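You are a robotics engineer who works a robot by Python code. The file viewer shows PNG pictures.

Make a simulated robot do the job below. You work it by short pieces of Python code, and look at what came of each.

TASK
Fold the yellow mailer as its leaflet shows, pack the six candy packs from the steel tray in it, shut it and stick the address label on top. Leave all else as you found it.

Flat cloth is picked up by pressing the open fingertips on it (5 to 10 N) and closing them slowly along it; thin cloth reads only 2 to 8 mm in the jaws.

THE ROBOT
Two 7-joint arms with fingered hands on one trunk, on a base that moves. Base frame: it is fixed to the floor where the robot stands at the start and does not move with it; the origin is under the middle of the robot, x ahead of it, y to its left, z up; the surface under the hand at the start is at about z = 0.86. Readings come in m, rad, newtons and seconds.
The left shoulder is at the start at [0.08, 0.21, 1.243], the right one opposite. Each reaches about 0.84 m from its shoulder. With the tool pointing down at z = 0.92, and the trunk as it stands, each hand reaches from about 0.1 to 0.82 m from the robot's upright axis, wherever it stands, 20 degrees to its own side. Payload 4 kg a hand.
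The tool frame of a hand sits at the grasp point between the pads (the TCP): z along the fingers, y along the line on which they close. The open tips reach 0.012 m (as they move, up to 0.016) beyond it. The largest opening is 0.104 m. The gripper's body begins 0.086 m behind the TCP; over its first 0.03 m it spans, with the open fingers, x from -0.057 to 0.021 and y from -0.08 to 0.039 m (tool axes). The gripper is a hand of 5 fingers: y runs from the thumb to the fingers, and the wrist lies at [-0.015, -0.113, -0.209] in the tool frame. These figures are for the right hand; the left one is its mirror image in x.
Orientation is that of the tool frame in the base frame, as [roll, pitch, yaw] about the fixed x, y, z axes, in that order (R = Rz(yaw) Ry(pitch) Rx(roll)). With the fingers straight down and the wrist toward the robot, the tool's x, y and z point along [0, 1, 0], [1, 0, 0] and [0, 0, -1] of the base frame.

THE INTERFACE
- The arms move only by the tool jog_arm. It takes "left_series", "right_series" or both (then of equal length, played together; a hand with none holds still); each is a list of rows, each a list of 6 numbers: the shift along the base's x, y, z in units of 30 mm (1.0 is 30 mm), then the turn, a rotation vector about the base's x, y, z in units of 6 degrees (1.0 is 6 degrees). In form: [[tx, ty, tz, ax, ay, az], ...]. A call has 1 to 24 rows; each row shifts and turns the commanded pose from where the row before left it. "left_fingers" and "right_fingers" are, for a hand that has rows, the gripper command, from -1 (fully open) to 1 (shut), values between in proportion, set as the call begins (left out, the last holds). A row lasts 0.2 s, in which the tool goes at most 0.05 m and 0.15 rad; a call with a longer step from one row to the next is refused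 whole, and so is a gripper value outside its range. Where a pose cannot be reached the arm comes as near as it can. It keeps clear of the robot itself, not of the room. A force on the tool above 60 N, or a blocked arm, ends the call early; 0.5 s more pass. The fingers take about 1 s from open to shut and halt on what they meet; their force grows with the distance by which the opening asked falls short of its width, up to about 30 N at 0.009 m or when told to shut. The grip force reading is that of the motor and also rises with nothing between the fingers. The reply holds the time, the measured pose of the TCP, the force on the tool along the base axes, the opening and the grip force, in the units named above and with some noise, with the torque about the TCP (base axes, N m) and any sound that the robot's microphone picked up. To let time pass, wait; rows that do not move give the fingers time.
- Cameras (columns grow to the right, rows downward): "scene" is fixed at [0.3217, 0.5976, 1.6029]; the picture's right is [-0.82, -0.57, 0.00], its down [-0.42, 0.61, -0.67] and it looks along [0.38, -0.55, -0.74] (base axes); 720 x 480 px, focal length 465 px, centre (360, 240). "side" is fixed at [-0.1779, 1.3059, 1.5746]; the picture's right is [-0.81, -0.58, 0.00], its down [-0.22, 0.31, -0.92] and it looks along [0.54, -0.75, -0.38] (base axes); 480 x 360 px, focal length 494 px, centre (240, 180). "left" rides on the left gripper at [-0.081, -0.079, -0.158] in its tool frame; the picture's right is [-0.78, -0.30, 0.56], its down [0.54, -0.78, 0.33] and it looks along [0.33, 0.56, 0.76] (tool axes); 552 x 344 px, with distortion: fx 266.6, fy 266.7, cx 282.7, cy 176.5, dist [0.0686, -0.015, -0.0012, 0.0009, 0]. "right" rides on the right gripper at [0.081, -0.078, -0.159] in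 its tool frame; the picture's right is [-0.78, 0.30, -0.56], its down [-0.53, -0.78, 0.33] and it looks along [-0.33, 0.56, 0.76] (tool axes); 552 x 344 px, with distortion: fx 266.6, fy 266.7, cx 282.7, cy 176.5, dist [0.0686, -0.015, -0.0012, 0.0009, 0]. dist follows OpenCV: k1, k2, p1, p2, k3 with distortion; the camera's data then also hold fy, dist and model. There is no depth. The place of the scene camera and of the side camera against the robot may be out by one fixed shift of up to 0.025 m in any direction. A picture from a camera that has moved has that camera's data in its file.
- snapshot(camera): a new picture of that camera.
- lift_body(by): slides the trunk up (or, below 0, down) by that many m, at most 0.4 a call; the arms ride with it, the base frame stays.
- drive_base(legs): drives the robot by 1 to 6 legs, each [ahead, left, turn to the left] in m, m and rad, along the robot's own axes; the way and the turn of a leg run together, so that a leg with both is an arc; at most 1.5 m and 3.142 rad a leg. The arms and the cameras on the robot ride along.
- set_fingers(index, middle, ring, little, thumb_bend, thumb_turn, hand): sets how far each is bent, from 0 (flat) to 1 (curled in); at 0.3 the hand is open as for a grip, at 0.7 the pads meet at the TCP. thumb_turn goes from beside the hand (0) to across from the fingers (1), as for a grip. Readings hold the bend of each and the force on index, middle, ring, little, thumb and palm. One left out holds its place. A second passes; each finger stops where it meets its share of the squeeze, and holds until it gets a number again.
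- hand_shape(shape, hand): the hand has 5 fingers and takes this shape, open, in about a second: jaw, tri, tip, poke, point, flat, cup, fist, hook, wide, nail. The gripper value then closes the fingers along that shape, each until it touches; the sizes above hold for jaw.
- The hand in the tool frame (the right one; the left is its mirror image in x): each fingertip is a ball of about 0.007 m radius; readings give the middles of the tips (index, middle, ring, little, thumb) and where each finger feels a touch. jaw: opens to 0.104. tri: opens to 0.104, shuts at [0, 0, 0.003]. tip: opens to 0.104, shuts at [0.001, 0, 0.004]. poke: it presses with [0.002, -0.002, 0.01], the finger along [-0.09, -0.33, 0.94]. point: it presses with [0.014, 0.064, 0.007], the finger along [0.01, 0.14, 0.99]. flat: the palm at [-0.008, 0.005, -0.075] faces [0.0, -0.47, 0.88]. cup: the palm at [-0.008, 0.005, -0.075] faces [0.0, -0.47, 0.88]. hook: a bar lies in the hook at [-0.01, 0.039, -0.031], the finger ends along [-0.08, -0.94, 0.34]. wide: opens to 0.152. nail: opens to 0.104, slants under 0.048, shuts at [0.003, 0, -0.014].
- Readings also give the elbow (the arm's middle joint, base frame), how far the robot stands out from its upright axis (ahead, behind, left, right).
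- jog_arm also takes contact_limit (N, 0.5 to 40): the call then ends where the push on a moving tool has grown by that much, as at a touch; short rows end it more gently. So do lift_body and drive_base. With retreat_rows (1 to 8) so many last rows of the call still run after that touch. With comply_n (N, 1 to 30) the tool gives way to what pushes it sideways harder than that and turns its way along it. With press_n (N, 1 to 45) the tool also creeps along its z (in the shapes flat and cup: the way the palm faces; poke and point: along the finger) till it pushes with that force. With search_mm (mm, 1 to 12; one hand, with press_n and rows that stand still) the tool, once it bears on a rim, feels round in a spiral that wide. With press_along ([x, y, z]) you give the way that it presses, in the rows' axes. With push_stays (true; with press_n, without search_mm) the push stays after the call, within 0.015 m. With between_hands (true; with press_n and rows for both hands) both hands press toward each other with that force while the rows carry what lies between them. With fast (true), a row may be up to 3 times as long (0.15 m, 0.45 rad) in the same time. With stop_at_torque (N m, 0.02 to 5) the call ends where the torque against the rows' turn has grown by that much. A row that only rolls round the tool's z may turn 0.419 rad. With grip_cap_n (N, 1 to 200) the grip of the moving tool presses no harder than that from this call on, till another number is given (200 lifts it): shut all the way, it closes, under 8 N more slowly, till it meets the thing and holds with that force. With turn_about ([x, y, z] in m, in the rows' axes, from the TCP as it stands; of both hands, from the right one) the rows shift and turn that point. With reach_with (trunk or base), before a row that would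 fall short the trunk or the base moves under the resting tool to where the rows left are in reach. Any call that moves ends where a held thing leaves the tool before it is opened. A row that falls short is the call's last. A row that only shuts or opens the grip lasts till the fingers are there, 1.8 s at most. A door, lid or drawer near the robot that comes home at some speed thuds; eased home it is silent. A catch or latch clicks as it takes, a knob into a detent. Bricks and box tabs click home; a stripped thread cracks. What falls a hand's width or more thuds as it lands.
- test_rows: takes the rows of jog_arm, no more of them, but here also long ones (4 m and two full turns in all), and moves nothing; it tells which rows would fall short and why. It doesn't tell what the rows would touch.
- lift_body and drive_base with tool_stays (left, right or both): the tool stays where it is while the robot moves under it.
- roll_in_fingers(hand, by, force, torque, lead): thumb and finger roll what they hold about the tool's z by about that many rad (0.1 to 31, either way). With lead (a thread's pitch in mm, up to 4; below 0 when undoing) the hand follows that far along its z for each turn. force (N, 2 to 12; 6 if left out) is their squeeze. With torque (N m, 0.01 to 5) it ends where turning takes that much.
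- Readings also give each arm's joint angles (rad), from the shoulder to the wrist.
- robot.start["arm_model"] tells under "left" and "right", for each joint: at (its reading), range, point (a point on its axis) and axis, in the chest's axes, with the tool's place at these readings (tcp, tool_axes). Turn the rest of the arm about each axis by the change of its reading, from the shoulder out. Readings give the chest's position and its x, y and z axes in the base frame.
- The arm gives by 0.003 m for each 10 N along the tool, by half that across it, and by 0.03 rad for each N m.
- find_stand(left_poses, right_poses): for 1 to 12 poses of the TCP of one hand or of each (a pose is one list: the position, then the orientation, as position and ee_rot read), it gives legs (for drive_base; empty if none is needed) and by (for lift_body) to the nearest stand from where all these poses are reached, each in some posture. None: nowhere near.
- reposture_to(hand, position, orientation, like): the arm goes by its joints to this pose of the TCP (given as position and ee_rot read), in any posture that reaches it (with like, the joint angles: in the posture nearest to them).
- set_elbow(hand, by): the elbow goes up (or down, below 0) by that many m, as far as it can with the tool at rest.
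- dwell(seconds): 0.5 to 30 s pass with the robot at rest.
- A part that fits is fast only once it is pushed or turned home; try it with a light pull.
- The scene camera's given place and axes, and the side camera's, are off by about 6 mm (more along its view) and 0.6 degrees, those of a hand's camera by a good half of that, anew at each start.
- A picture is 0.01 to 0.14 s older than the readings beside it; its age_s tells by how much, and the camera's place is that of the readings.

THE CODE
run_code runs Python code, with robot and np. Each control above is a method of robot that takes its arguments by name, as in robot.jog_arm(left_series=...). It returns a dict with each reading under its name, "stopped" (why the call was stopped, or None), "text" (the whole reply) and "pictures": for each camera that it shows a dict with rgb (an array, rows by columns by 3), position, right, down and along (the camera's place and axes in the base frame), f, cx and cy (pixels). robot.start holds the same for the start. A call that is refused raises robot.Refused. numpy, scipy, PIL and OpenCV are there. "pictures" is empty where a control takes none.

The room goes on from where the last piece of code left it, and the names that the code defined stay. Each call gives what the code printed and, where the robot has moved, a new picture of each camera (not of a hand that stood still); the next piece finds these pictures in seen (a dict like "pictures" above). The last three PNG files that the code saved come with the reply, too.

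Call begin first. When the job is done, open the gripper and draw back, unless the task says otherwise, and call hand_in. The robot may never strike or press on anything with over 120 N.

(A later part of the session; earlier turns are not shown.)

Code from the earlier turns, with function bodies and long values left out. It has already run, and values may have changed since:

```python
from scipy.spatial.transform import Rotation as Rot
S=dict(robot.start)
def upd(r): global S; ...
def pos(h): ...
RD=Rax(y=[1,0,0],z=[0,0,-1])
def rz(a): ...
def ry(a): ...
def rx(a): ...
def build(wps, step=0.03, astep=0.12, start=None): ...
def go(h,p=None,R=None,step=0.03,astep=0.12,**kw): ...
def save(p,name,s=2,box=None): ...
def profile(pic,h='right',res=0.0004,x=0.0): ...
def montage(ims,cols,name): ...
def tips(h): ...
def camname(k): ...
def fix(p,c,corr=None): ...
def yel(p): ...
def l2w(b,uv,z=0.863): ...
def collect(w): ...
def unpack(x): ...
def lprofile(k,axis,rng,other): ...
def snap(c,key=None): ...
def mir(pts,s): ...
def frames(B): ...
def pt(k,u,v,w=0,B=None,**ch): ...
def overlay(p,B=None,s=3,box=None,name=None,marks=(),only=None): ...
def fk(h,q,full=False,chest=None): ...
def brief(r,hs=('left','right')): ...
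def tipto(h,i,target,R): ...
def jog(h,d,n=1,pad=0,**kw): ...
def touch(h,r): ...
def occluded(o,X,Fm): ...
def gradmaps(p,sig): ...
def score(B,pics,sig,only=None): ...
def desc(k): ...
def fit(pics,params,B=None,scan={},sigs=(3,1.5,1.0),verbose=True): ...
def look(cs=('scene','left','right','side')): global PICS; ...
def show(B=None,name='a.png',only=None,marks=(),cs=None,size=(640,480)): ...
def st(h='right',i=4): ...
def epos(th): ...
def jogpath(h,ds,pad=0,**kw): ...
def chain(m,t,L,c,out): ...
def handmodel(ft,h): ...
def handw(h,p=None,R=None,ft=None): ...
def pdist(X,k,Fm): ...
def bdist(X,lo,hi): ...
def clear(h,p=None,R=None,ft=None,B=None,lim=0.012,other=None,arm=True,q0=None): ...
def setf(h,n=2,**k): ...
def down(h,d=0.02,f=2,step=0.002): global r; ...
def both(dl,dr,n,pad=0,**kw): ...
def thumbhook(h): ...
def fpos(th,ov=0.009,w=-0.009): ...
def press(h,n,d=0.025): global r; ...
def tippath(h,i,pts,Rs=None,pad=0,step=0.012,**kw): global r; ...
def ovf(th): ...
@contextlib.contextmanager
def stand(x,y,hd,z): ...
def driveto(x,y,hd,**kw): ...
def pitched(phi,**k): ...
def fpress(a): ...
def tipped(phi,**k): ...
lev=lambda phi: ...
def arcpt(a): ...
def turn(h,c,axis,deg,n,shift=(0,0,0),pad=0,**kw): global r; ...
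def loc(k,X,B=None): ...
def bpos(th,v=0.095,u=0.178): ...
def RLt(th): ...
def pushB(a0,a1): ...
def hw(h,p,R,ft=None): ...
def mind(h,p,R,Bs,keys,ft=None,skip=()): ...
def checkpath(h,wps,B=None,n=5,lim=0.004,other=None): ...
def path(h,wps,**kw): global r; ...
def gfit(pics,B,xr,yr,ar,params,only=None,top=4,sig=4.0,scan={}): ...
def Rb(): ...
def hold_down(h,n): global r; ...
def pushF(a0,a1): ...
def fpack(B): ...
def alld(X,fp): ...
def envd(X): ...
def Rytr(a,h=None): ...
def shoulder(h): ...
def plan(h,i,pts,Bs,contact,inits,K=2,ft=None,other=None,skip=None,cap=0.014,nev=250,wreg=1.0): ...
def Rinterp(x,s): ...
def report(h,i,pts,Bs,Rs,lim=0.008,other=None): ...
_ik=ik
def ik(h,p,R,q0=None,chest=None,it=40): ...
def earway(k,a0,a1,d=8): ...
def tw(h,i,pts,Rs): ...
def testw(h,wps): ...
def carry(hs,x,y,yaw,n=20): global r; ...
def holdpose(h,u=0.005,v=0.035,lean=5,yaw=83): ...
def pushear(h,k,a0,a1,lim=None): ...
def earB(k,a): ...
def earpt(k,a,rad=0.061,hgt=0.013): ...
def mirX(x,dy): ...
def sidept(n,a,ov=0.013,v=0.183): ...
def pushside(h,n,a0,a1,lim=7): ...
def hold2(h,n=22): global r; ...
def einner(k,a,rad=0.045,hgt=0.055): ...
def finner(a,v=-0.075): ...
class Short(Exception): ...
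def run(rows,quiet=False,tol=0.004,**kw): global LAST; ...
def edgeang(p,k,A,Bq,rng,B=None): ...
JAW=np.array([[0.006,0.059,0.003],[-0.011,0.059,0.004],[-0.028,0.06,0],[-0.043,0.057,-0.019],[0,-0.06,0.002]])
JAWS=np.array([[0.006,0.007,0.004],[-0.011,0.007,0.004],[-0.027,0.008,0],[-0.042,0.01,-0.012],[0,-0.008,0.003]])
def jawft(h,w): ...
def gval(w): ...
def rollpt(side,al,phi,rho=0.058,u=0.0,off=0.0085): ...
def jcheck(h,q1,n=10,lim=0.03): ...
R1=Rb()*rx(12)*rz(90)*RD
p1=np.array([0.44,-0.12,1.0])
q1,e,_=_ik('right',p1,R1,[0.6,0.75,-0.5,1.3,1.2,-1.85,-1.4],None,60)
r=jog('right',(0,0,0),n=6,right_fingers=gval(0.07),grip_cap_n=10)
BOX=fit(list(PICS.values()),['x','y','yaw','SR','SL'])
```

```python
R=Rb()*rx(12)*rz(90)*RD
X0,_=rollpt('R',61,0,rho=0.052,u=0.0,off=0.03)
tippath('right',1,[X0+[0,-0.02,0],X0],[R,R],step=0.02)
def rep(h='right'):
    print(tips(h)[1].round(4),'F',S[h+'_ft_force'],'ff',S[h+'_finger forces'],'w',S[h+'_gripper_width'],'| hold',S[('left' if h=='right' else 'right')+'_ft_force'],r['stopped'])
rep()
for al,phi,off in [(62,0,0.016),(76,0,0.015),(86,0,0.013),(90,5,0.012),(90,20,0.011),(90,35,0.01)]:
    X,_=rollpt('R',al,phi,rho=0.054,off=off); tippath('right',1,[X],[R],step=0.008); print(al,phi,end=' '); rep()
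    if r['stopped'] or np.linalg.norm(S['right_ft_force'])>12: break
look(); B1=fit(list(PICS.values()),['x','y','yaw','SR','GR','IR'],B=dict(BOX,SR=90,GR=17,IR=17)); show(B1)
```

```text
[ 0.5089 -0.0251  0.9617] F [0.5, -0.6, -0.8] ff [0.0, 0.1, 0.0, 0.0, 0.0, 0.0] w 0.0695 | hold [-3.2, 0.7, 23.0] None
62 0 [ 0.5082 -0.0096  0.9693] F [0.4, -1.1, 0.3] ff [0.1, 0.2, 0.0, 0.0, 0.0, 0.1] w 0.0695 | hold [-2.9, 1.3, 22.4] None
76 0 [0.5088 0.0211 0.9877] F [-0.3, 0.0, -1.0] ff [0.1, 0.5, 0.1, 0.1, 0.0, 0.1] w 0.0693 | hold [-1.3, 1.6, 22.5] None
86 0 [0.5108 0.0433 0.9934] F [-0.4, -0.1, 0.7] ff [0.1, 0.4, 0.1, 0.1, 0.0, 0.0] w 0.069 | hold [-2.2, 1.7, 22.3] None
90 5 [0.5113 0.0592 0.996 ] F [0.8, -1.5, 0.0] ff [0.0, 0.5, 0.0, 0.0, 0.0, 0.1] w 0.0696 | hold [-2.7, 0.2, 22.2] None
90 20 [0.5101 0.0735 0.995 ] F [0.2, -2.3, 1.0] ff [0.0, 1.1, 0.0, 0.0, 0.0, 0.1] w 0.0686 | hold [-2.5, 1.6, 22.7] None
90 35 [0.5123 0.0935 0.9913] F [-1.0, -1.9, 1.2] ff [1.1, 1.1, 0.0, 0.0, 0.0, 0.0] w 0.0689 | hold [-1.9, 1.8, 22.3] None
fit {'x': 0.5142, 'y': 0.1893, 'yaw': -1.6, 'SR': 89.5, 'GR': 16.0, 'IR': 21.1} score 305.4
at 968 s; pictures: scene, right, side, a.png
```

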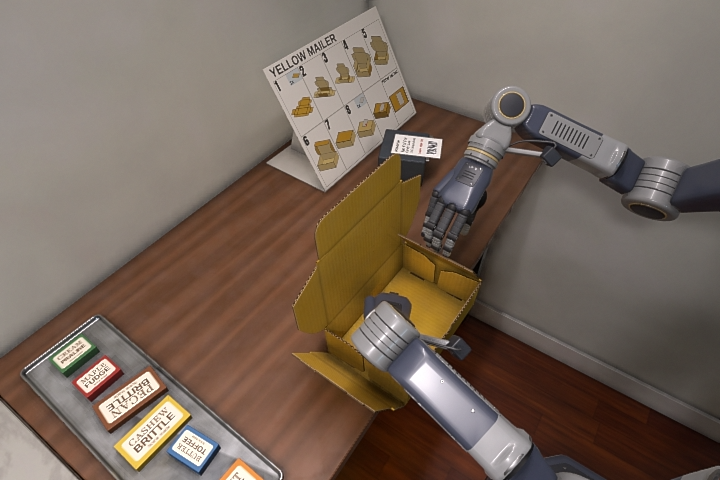

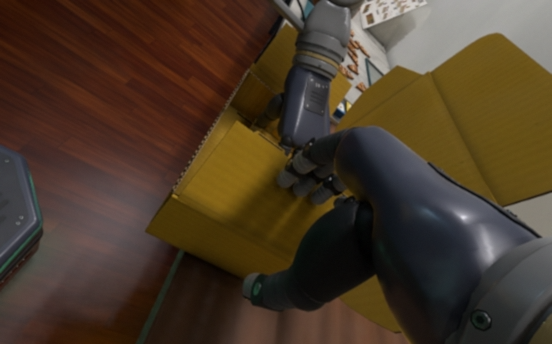

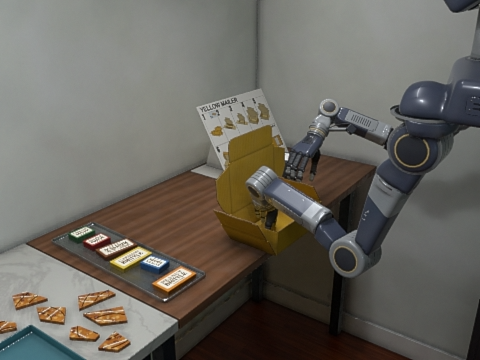

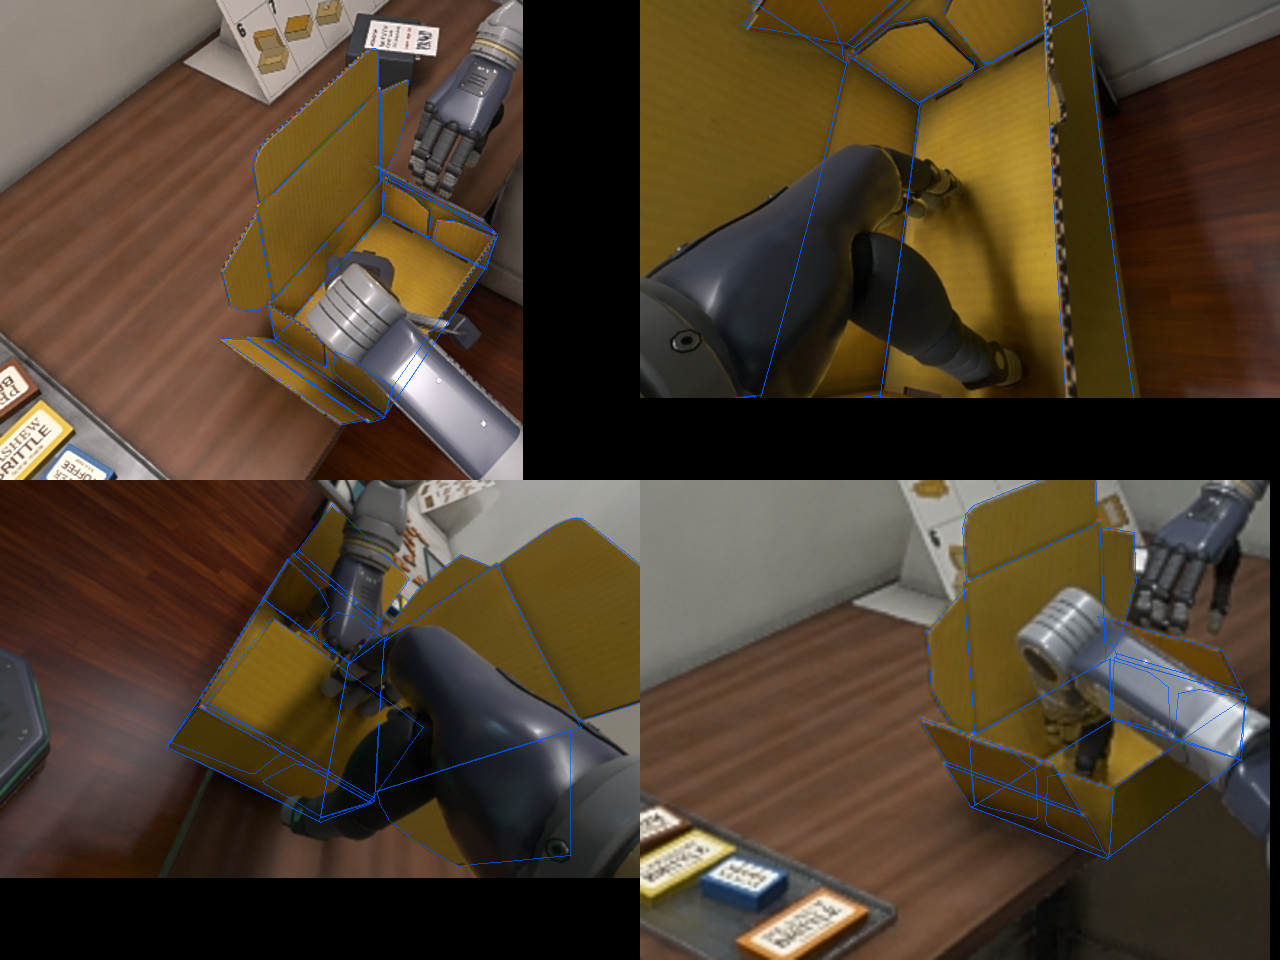

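```python
BOX.update(x=0.5142,y=0.1892,yaw=-1.6)
for phi,off,tilt in [(50,0.0095,9),(65,0.009,5),(80,0.0085,2),(92,0.0085,0)]:
    R=Rb()*rx(tilt)*rz(90)*RD
    X,_=rollpt('R',90,phi,rho=0.056,off=off); tippath('right',1,[X],[R],step=0.008); print(phi,end=' '); rep()
    if r['stopped'] or np.linalg.norm(S['right_ft_force'])>12: break
print(loc('base',tips('right')[4]))
look(); B1=fit(list(PICS.values()),['SR','GR','IR'],B=dict(BOX,SR=90,GR=46,IR=46)); show(B1)
```

```text
50 [0.5122 0.106  0.9835] F [0.0, -1.9, 0.9] ff [2.1, 0.0, 0.0, 0.1, 0.1, 0.0] w 0.0684 | hold [-2.3, 1.1, 22.6] None
65 [0.5103 0.1162 0.9729] F [-0.1, -0.9, 1.8] ff [1.9, 0.4, 0.0, 0.1, 0.0, 0.0] w 0.0693 | hold [-1.9, 1.3, 21.6] None
80 [0.5134 0.1227 0.9558] F [-0.8, 0.7, 2.3] ff [0.0, 2.1, 0.1, 0.0, 0.0, 0.0] w 0.0702 | hold [-1.7, 1.0, 22.8] None
92 [0.5129 0.1266 0.9445] F [0.0, -0.3, 1.6] ff [0.0, 1.9, 0.1, 0.0, 0.0, 0.1] w 0.0687 | hold [-1.7, 1.0, 22.9] None
[-0.0122 -0.1463  0.0839]
fit {'SR': 89.9, 'GR': 48.0, 'IR': 45.0} score 284.5
at 975 s; pictures: scene, right, side, a.png
```

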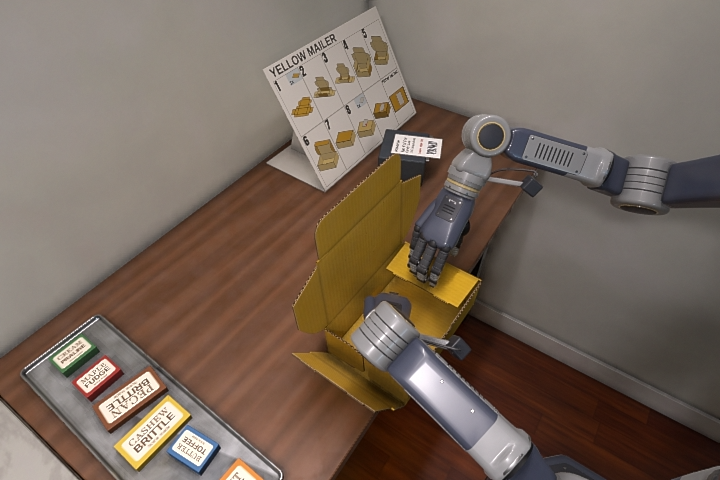

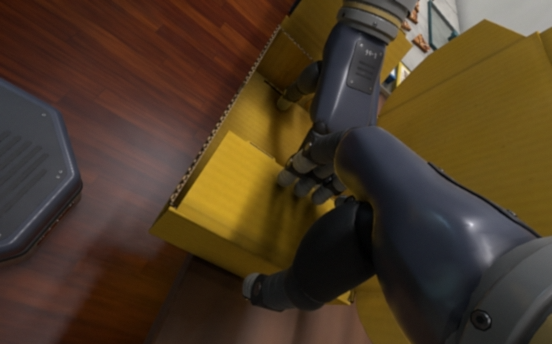

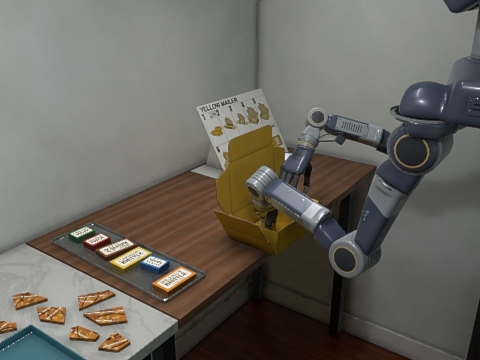

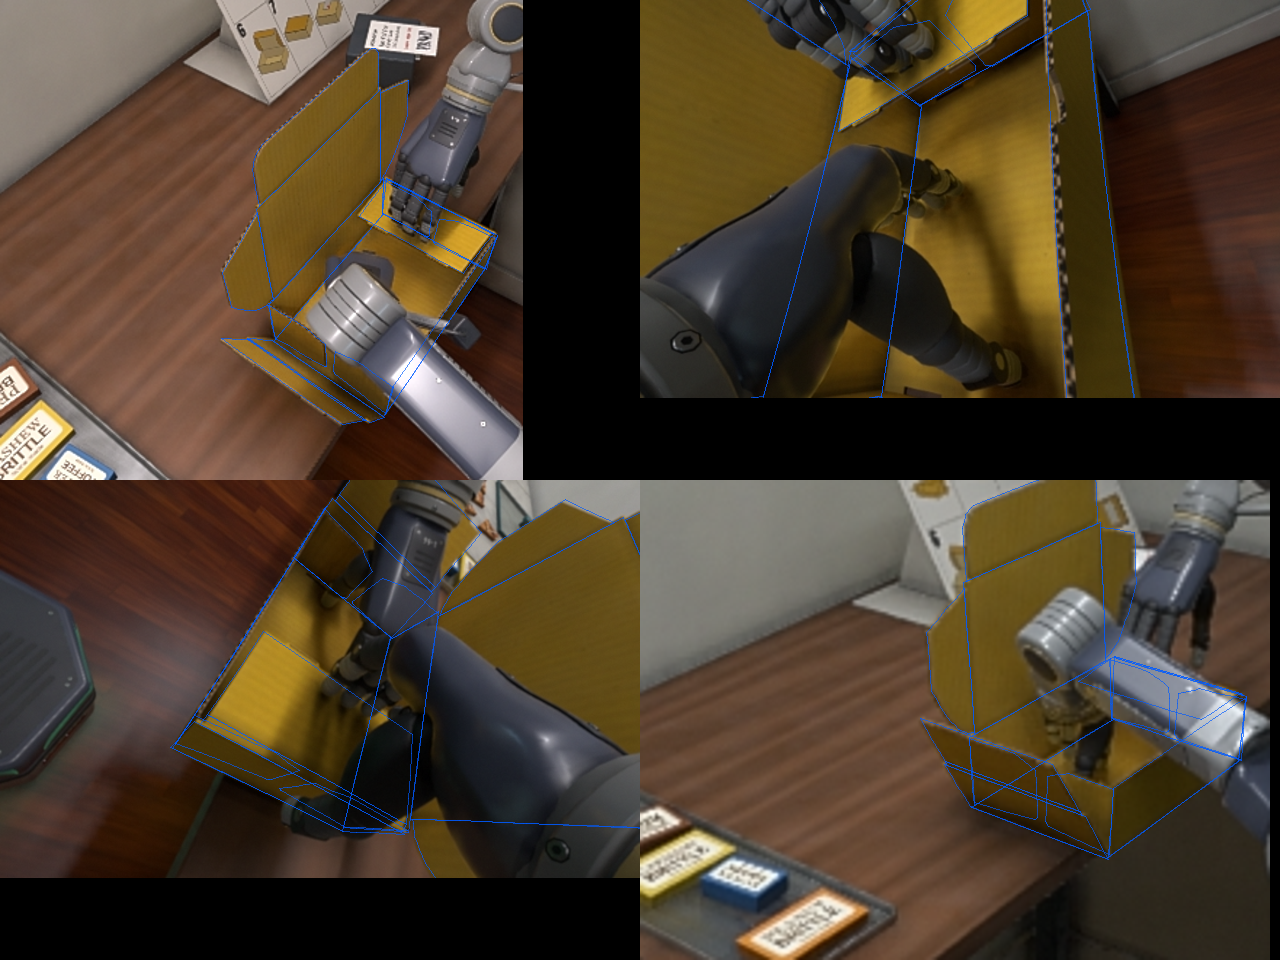

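```python
def pinchstep(h,phi,rho=0.056,st_=0.1335,u=0.0,R=None,zmin=0.0135):
    global r
    side='R' if h=='right' else 'L'; sg=-1 if h=='right' else 1
    R=Rb()*rz(-90*sg)*RD if R is None else R
    X,_=rollpt(side,90,phi,rho=rho,u=u); l=loc('base',X); sf=l[1]*sg; gap=st_-sf; w=max(gap-0.0155,0.0)
    c=pt('base',u-0.0105,sg*(st_-gap/2-0.0005),max(l[2],zmin)+0.0043)
    rows=build([{h:(c,R)}],0.005); r=run(rows,quiet=True)
    if r['stopped']: return
    r=jog(h,(0,0,0),n=3,**{h+'_fingers':gval(w)})
    print(phi,'w',round(w,4),'f',loc('base',tips(h)[1]).round(4),'t',loc('base',tips(h)[4]).round(4),end=' '); rep(h)
    for k in r:
        if 'sound' in k or 'heard' in k: print('SOUND',r[k])
for phi in [104,116,128,139,149]:
    pinchstep('right',phi)
    if r['stopped'] or np.linalg.norm(S['right_ft_force'])>12: break
look(); B1=fit(list(PICS.values()),['SR','GR','IR'],B=dict(BOX,SR=90,GR=75,IR=75)); show(B1)
```

```text
104 w 0.0563 f [ 0.0023 -0.0667  0.0717] t [-0.0085 -0.1328  0.0741] [0.5147 0.1224 0.9332] F [-0.3, -1.3, -0.3] ff [1.1, 0.0, 0.0, 0.0, 1.0, 0.0] w 0.0489 | hold [-1.4, 0.5, 21.0] None
116 w 0.0544 f [ 0.0008 -0.0617  0.0621] t [-0.0102 -0.1322  0.0629] [0.5133 0.1275 0.9236] F [-0.6, -1.6, 0.4] ff [0.0, 0.9, 0.1, 0.1, 1.1, 0.0] w 0.0543 | hold [-1.0, 1.6, 21.6] None
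128 w 0.05 f [-0.0018 -0.0686  0.0466] t [-0.0129 -0.1307  0.0469] [0.5105 0.1207 0.9081] F [0.0, -1.2, 1.3] ff [0.8, 0.6, 0.0, 0.0, 1.6, 0.0] w 0.0459 | hold [-1.0, 0.7, 22.7] None
t 986.2 stopped: stopped in row 2 (right hand): the held thing left the tool; the commanded pose is now the measured one
  right [0.502, 0.0864, 0.9043] [-179.9, -0.3, 178.4] F [0.6, 1.3, 1.5] w 0.0505 ff [0.5, 1.0, 0.0, 0.0, 0.1, 0.1] elb [0.25, -0.16, 1.06]
   >> left_touch: [-, [0.0068, 0.062, 0.0109], -, -, [-0.0046, -0.0659, 0.0067]]
   >> right_touch: [[0.0056, 0.0279, 0.0083], [-0.0152, 0.0307, 0.0106], -, -, -]
fit {'SR': 90.9, 'GR': 73.1, 'IR': 59.8} score 238.9
at 988 s; pictures: scene, right, side, a.png
```

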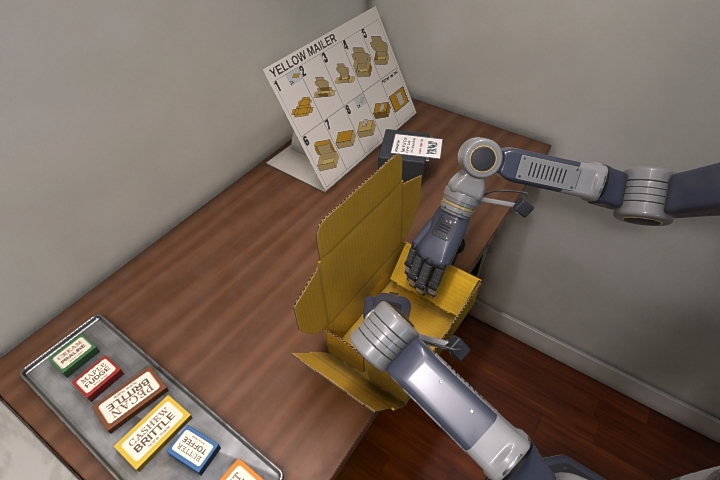

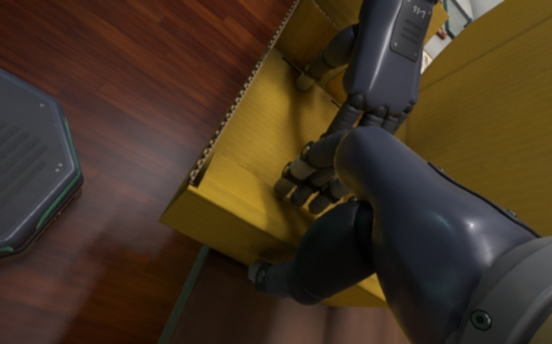

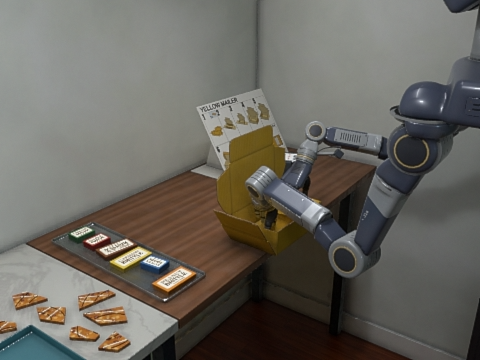

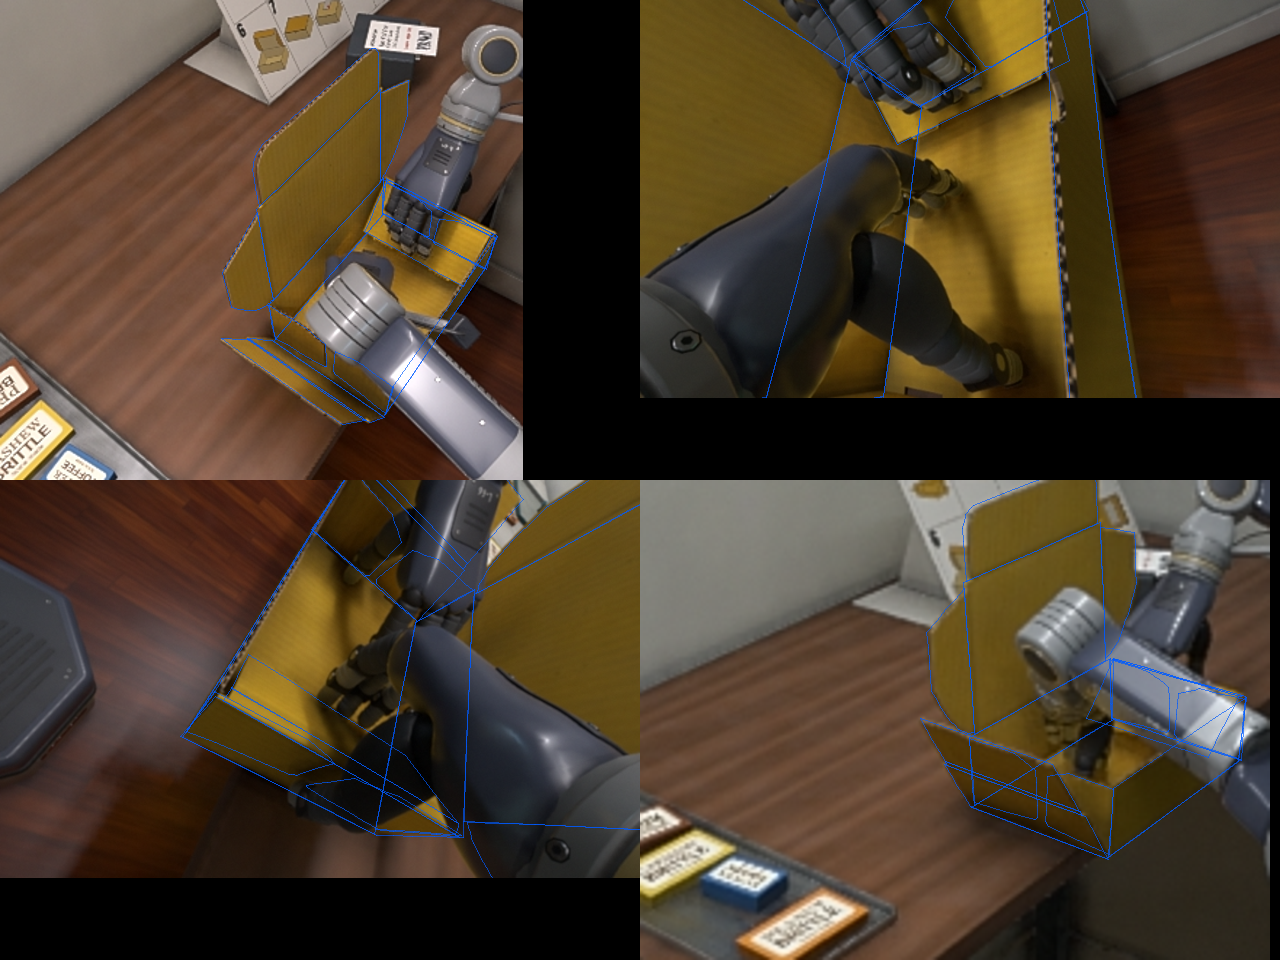

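```python
print(S['left_ft_force'])
def pinchstep(h,phi,rho=0.056,st_=0.1335,u=0.0,R=None,zmin=0.0135):
    global r
    side='R' if h=='right' else 'L'; sg=-1 if h=='right' else 1
    R=Rb()*rz(-90*sg)*RD if R is None else R
    X,_=rollpt(side,90,phi,rho=rho,u=u); l=loc('base',X); sf=l[1]*sg; gap=st_-sf; w=max(gap-0.0155,0.0)
    c=pt('base',u-0.0105,sg*(st_-gap/2-0.0005),max(l[2],zmin)+0.0043)
    for _ in range(3):
        r=run(build([{h:(c,R)}],0.005),quiet=True)
        if not(r['stopped'] and 'held thing left' in r['stopped']): break
    if r['stopped']: return
    r=jog(h,(0,0,0),n=4,**{h+'_fingers':gval(w)})
    print(phi,'w',round(w,4),'f',loc('base',tips(h)[1]).round(4),'t',loc('base',tips(h)[4]).round(4),end=' '); rep(h)
    for k in r:
        if 'sound' in k or 'heard' in k: print('SOUND',r[k])
for phi in [139,149,157,165]:
    pinchstep('right',phi)
    if (r['stopped'] and 'held thing' not in r['stopped']) or np.linalg.norm(S['right_ft_force'])>12: break
look(); B1=fit(list(PICS.values()),['SR','GR','IR'],B=dict(BOX,SR=90,GR=83,IR=83)); show(B1)
```

```text
[-1.1, 0.3, 22.2]
139 w 0.044 f [ 0.0011 -0.0764  0.0408] t [-0.0107 -0.1331  0.0406] [0.5131 0.1128 0.9023] F [-0.4, -0.3, 1.1] ff [0.6, 0.2, 0.9, 0.0, 1.6, 0.1] w 0.0406 | hold [-0.2, 0.4, 21.8] None
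t 993.2 stopped: stopped in row 2 (right hand): the held thing left the tool; the commanded pose is now the measured one
  right [0.5014, 0.0844, 0.8949] [179.6, -0.2, 178.5] F [0.0, 1.1, 0.9] w 0.0453 ff [0.7, 0.7, 0.0, 0.1, 0.0, 0.1] elb [0.25, -0.16, 1.05]
   >> left_touch: [-, [0.0068, 0.0617, 0.0106], -, -, [-0.0044, -0.0666, 0.0066]]
   >> right_touch: [[0.0061, 0.0247, 0.0076], [-0.0111, 0.025, 0.0079], -, -, -]
149 w 0.0372 f [-0.0012 -0.0798  0.031 ] t [-0.0125 -0.1327  0.0324] [0.5108 0.1095 0.8925] F [0.4, -1.1, 0.7] ff [0.5, 0.4, 0.5, 0.0, 1.7, 0.0] w 0.0358 | hold [-1.4, 0.9, 22.3] None
t 997.2 stopped: stopped in row 2 (right hand): the held thing left the tool; the commanded pose is now the measured one
  right [0.5009, 0.0802, 0.8919] [-179.8, 0.0, 178.4] F [-1.1, 0.9, 2.0] w 0.0365 ff [1.0, 0.9, 0.0, 0.1, 0.0, 0.0] elb [0.24, -0.16, 1.05]
   >> left_touch: [-, [0.007, 0.0613, 0.0113], -, -, [-0.0041, -0.0663, 0.0072]]
   >> right_touch: [[0.006, 0.0205, 0.0065], [-0.011, 0.021, 0.0075], -, -, -]
157 w 0.0309 f [ 0.0003 -0.0899  0.0254] t [-0.0094 -0.1324  0.0261] [0.512  0.0994 0.8869] F [-0.4, -0.9, 0.4] ff [0.5, 0.8, 0.2, 0.0, 2.0, 0.1] w 0.0279 | hold [-0.8, 1.7, 21.4] None
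165 w 0.0239 f [ 0.0015 -0.0945  0.024 ] t [-0.0093 -0.132   0.0239] [0.513  0.0947 0.8855] F [0.0, -1.5, 0.3] ff [2.5, 1.7, 0.7, 0.0, 6.8, 0.0] w 0.0249 | hold [-1.5, 0.6, 22.5] None
fit {'SR': 89.9, 'GR': 83.7, 'IR': 85.7} score 223.1
at 1003 s; pictures: scene, right, side, a.png
```

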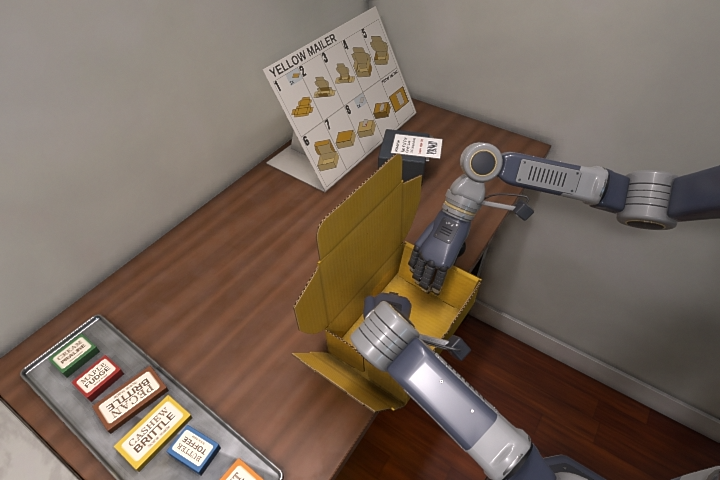

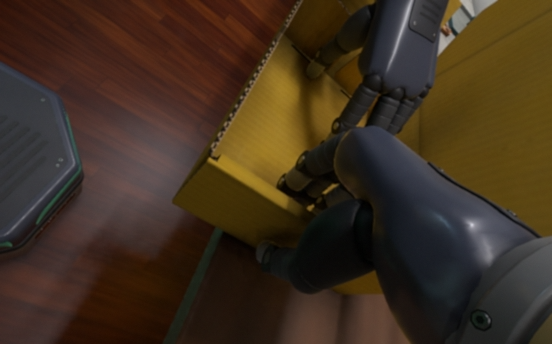

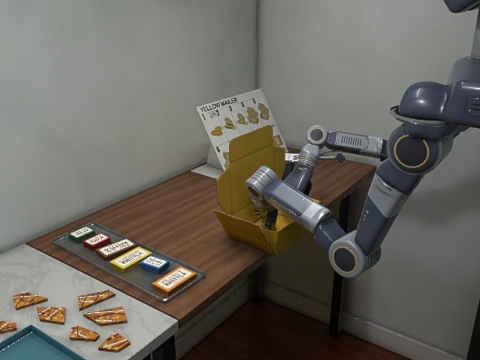

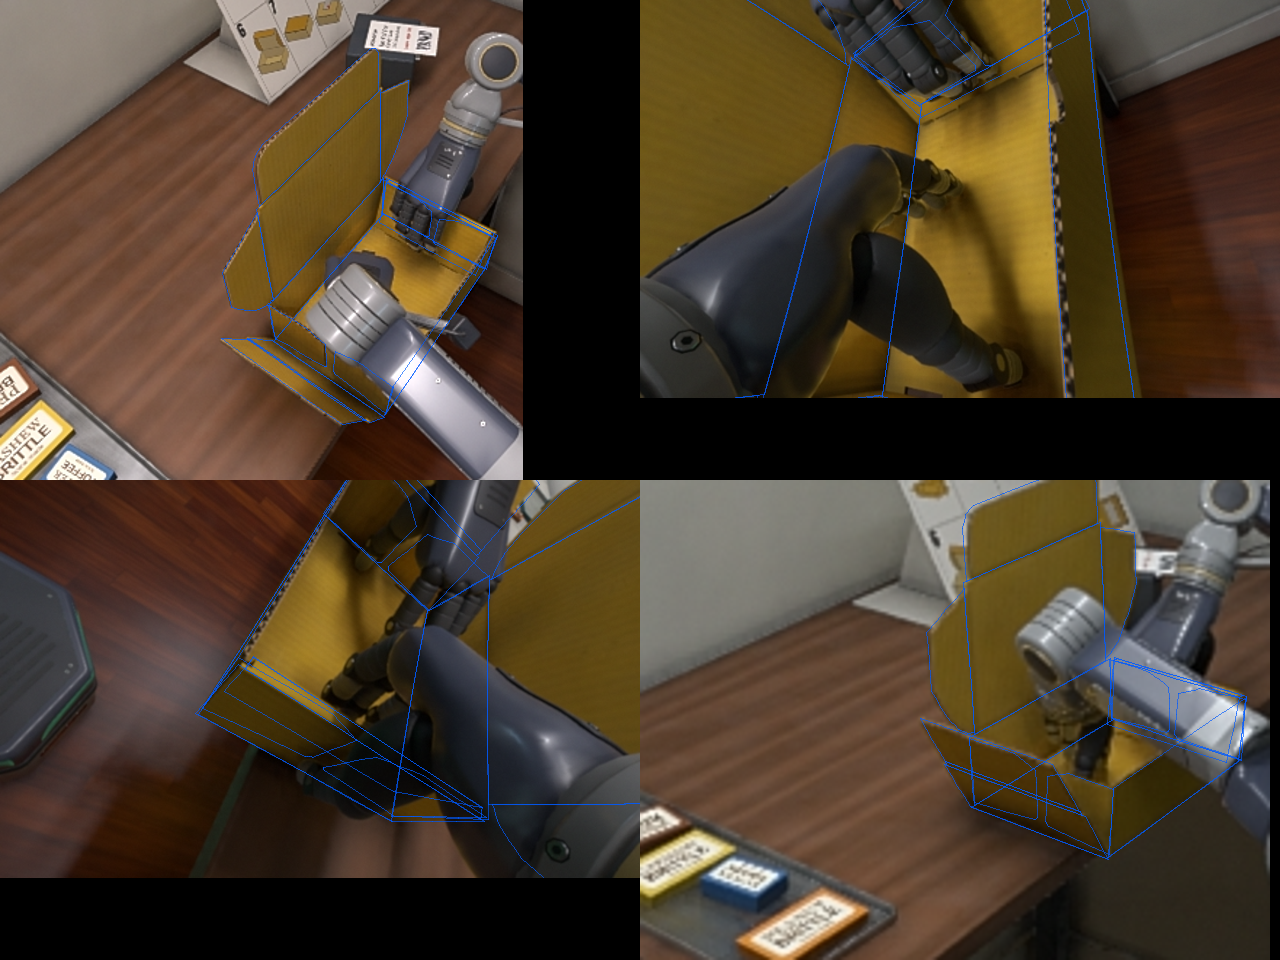

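```python
r=jog('right',(0,0,0),n=1,grip_cap_n=20)
for phi in [170,175,180]:
    pinchstep('right',phi)
    print([l for l in r['text'].split('\n') if 'click' in l or 'sound' in l])
    if (r['stopped'] and 'held thing' not in r['stopped']) or np.linalg.norm(S['right_ft_force'])>12: break
look(); show(dict(BOX,SR=90,GR=90,IR=90),only=[])
```

```text
170 w 0.0194 f [ 0.0014 -0.0956  0.021 ] t [-0.0103 -0.1317  0.021 ] [0.5129 0.0936 0.8825] F [0.6, 2.0, 2.6] ff [6.4, 4.1, 2.0, 0.0, 10.7, 0.0] w 0.023 | hold [-0.6, 1.0, 21.9] None
[]
175 w 0.0146 f [ 0.0016 -0.0973  0.021 ] t [-0.0115 -0.1303  0.0214] [0.5131 0.0919 0.8825] F [3.4, 3.5, 4.5] ff [10.4, 6.3, 3.6, 0.3, 15.8, 0.0] w 0.0213 | hold [-0.7, 0.4, 21.7] None
[]
180 w 0.0098 f [ 0.0023 -0.1006  0.0206] t [-0.0088 -0.1329  0.0212] [0.5136 0.0886 0.8821] F [5.4, 8.5, 10.1] ff [11.7, 7.5, 4.6, 0.4, 14.2, 0.1] w 0.0209 | hold [-0.1, -1.2, 22.0] None
[]
at 1013 s; pictures: scene, right, side, a.png
```

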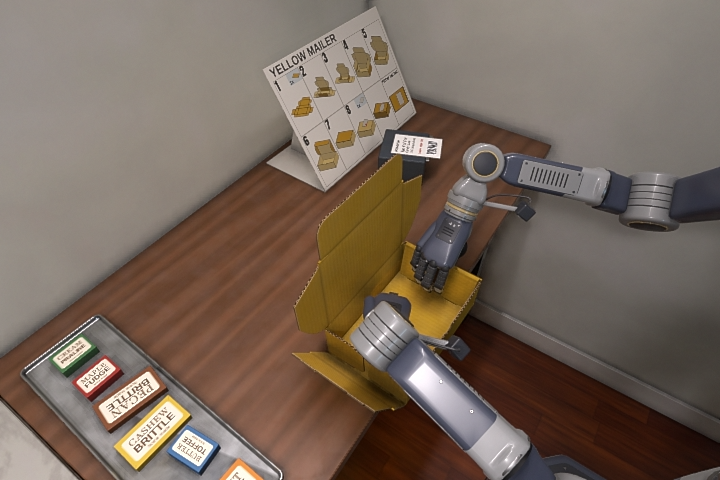

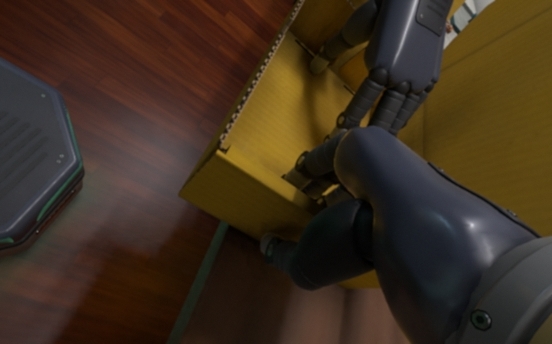

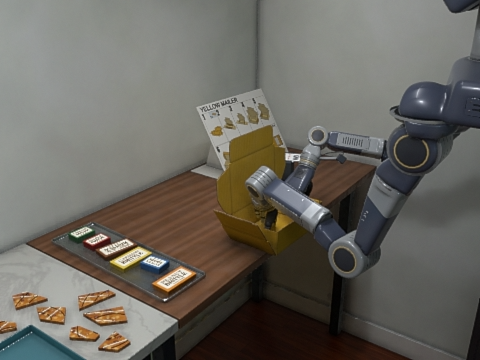

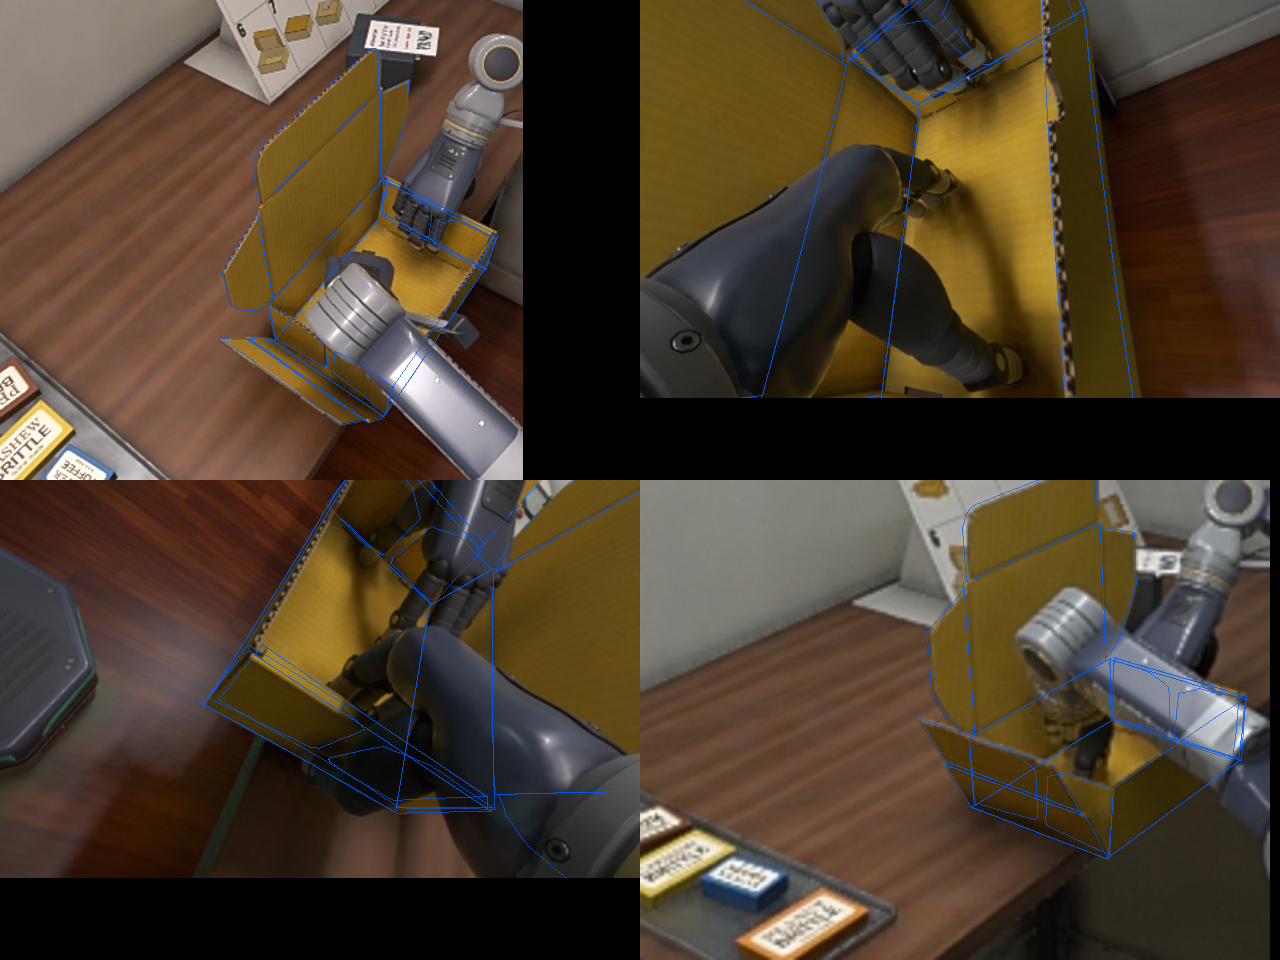

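```python
from PIL import Image
def zoom(c,box,s=4,pic=None):
    im=Image.fromarray((pic or PICS[c])['rgb']).crop(box); return im.resize((int(im.width*s),int(im.height*s)),Image.BICUBIC)
a=zoom('left',(170,0,400,140),4); b_=zoom('right',(160,100,390,270),4); c_=zoom('scene',(380,220,500,330),6)
W=Image.new('RGB',(920+720,560+680)); W.paste(a,(0,0)); W.paste(b_,(0,560)); W.paste(c_,(920,0)); W.save('a.png')
```

```text
at 1013 s; pictures: a.png
```

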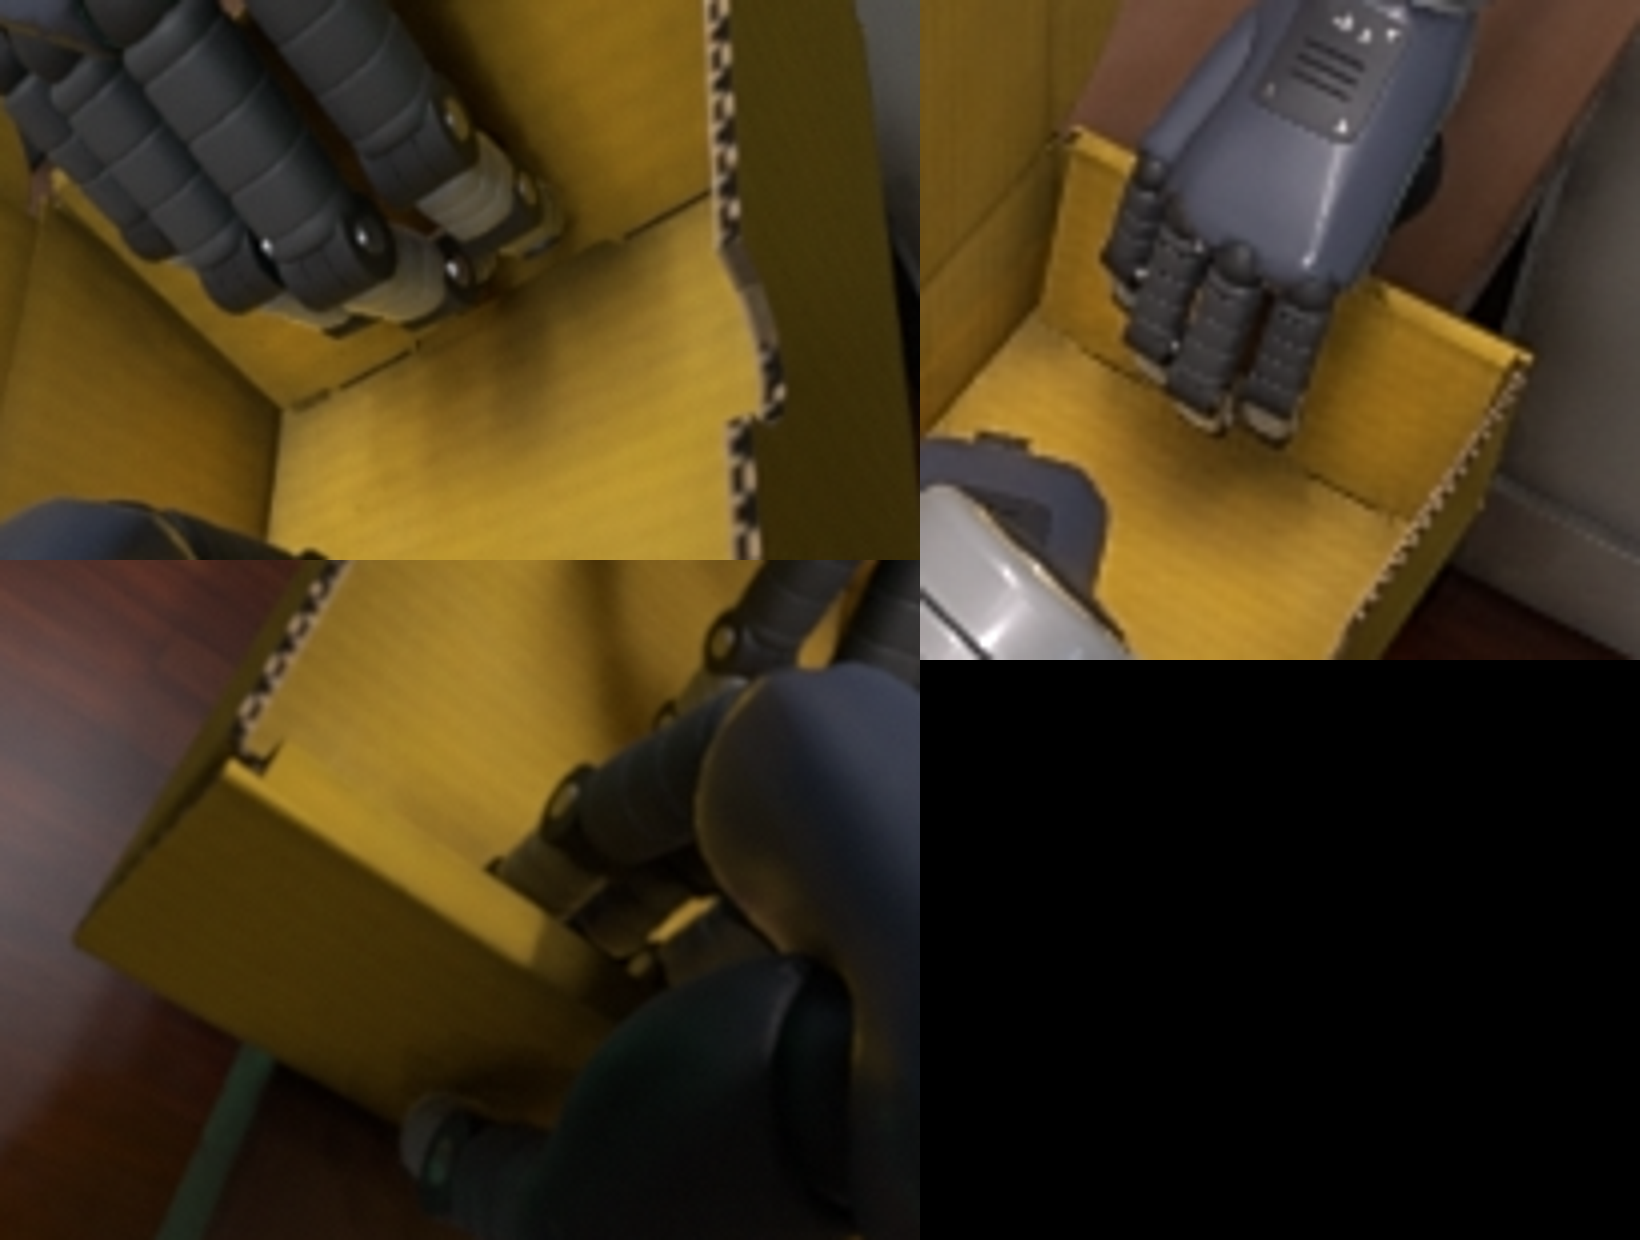

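```python
def snd(r):
    for l in r['text'].split('\n'):
        if 'click' in l or 'sound' in l or 'heard' in l or 'thud' in l: print('  SOUND:',l)
def pr(h='right'):
    print('f',loc('base',tips(h)[1]).round(4),'t',loc('base',tips(h)[4]).round(4),end=' '); rep(h); snd(r)
print(S['right_touch'])
r=jog('right',(0.001,0.0015,0.002),n=2,pad=2); pr()
r=jog('right',(0.0,0.0,0.002),n=2,pad=2); pr()
r=jog('right',(0,0,0),n=6,right_fingers=1,grip_cap_n=30); pr()
look(); a=zoom('left',(170,0,400,140),4); b_=zoom('right',(160,100,390,270),4); c_=zoom('scene',(380,220,500,330),6)
W=Image.new('RGB',(920+720,560+680)); W.paste(a,(0,0)); W.paste(b_,(0,560)); W.paste(c_,(920,0)); W.save('a.png')
```

```text
[[0.0058, 0.0144, 0.0041], [-0.0112, 0.0139, 0.004], [-0.0276, 0.0136, 0.0005], [-0.043, 0.0097, -0.0116], [-0.0006, -0.0096, 0.0022]]
f [ 0.0018 -0.1018  0.0222] t [-0.0087 -0.1314  0.023 ] [0.5132 0.0874 0.8837] F [3.3, 4.6, 4.7] ff [9.1, 5.5, 2.6, 0.7, 12.9, 0.0] w 0.0197 | hold [-1.0, -0.2, 21.3] None
f [ 0.001  -0.1028  0.0228] t [-0.0095 -0.1307  0.0231] [0.5123 0.0864 0.8843] F [2.7, 3.3, 3.7] ff [9.3, 6.8, 1.7, 0.5, 13.4, 0.0] w 0.0173 | hold [-2.0, -0.2, 21.4] None
f [ 0.     -0.1115  0.0206] t [-0.0117 -0.1293  0.0217] [0.5111 0.0777 0.8821] F [1.6, -1.1, 0.5] ff [12.5, 6.6, 1.6, 0.6, 22.3, 0.1] w 0.0107 | hold [-0.4, 1.5, 22.4] None
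at 1020 s; pictures: scene, right, side, a.png
```

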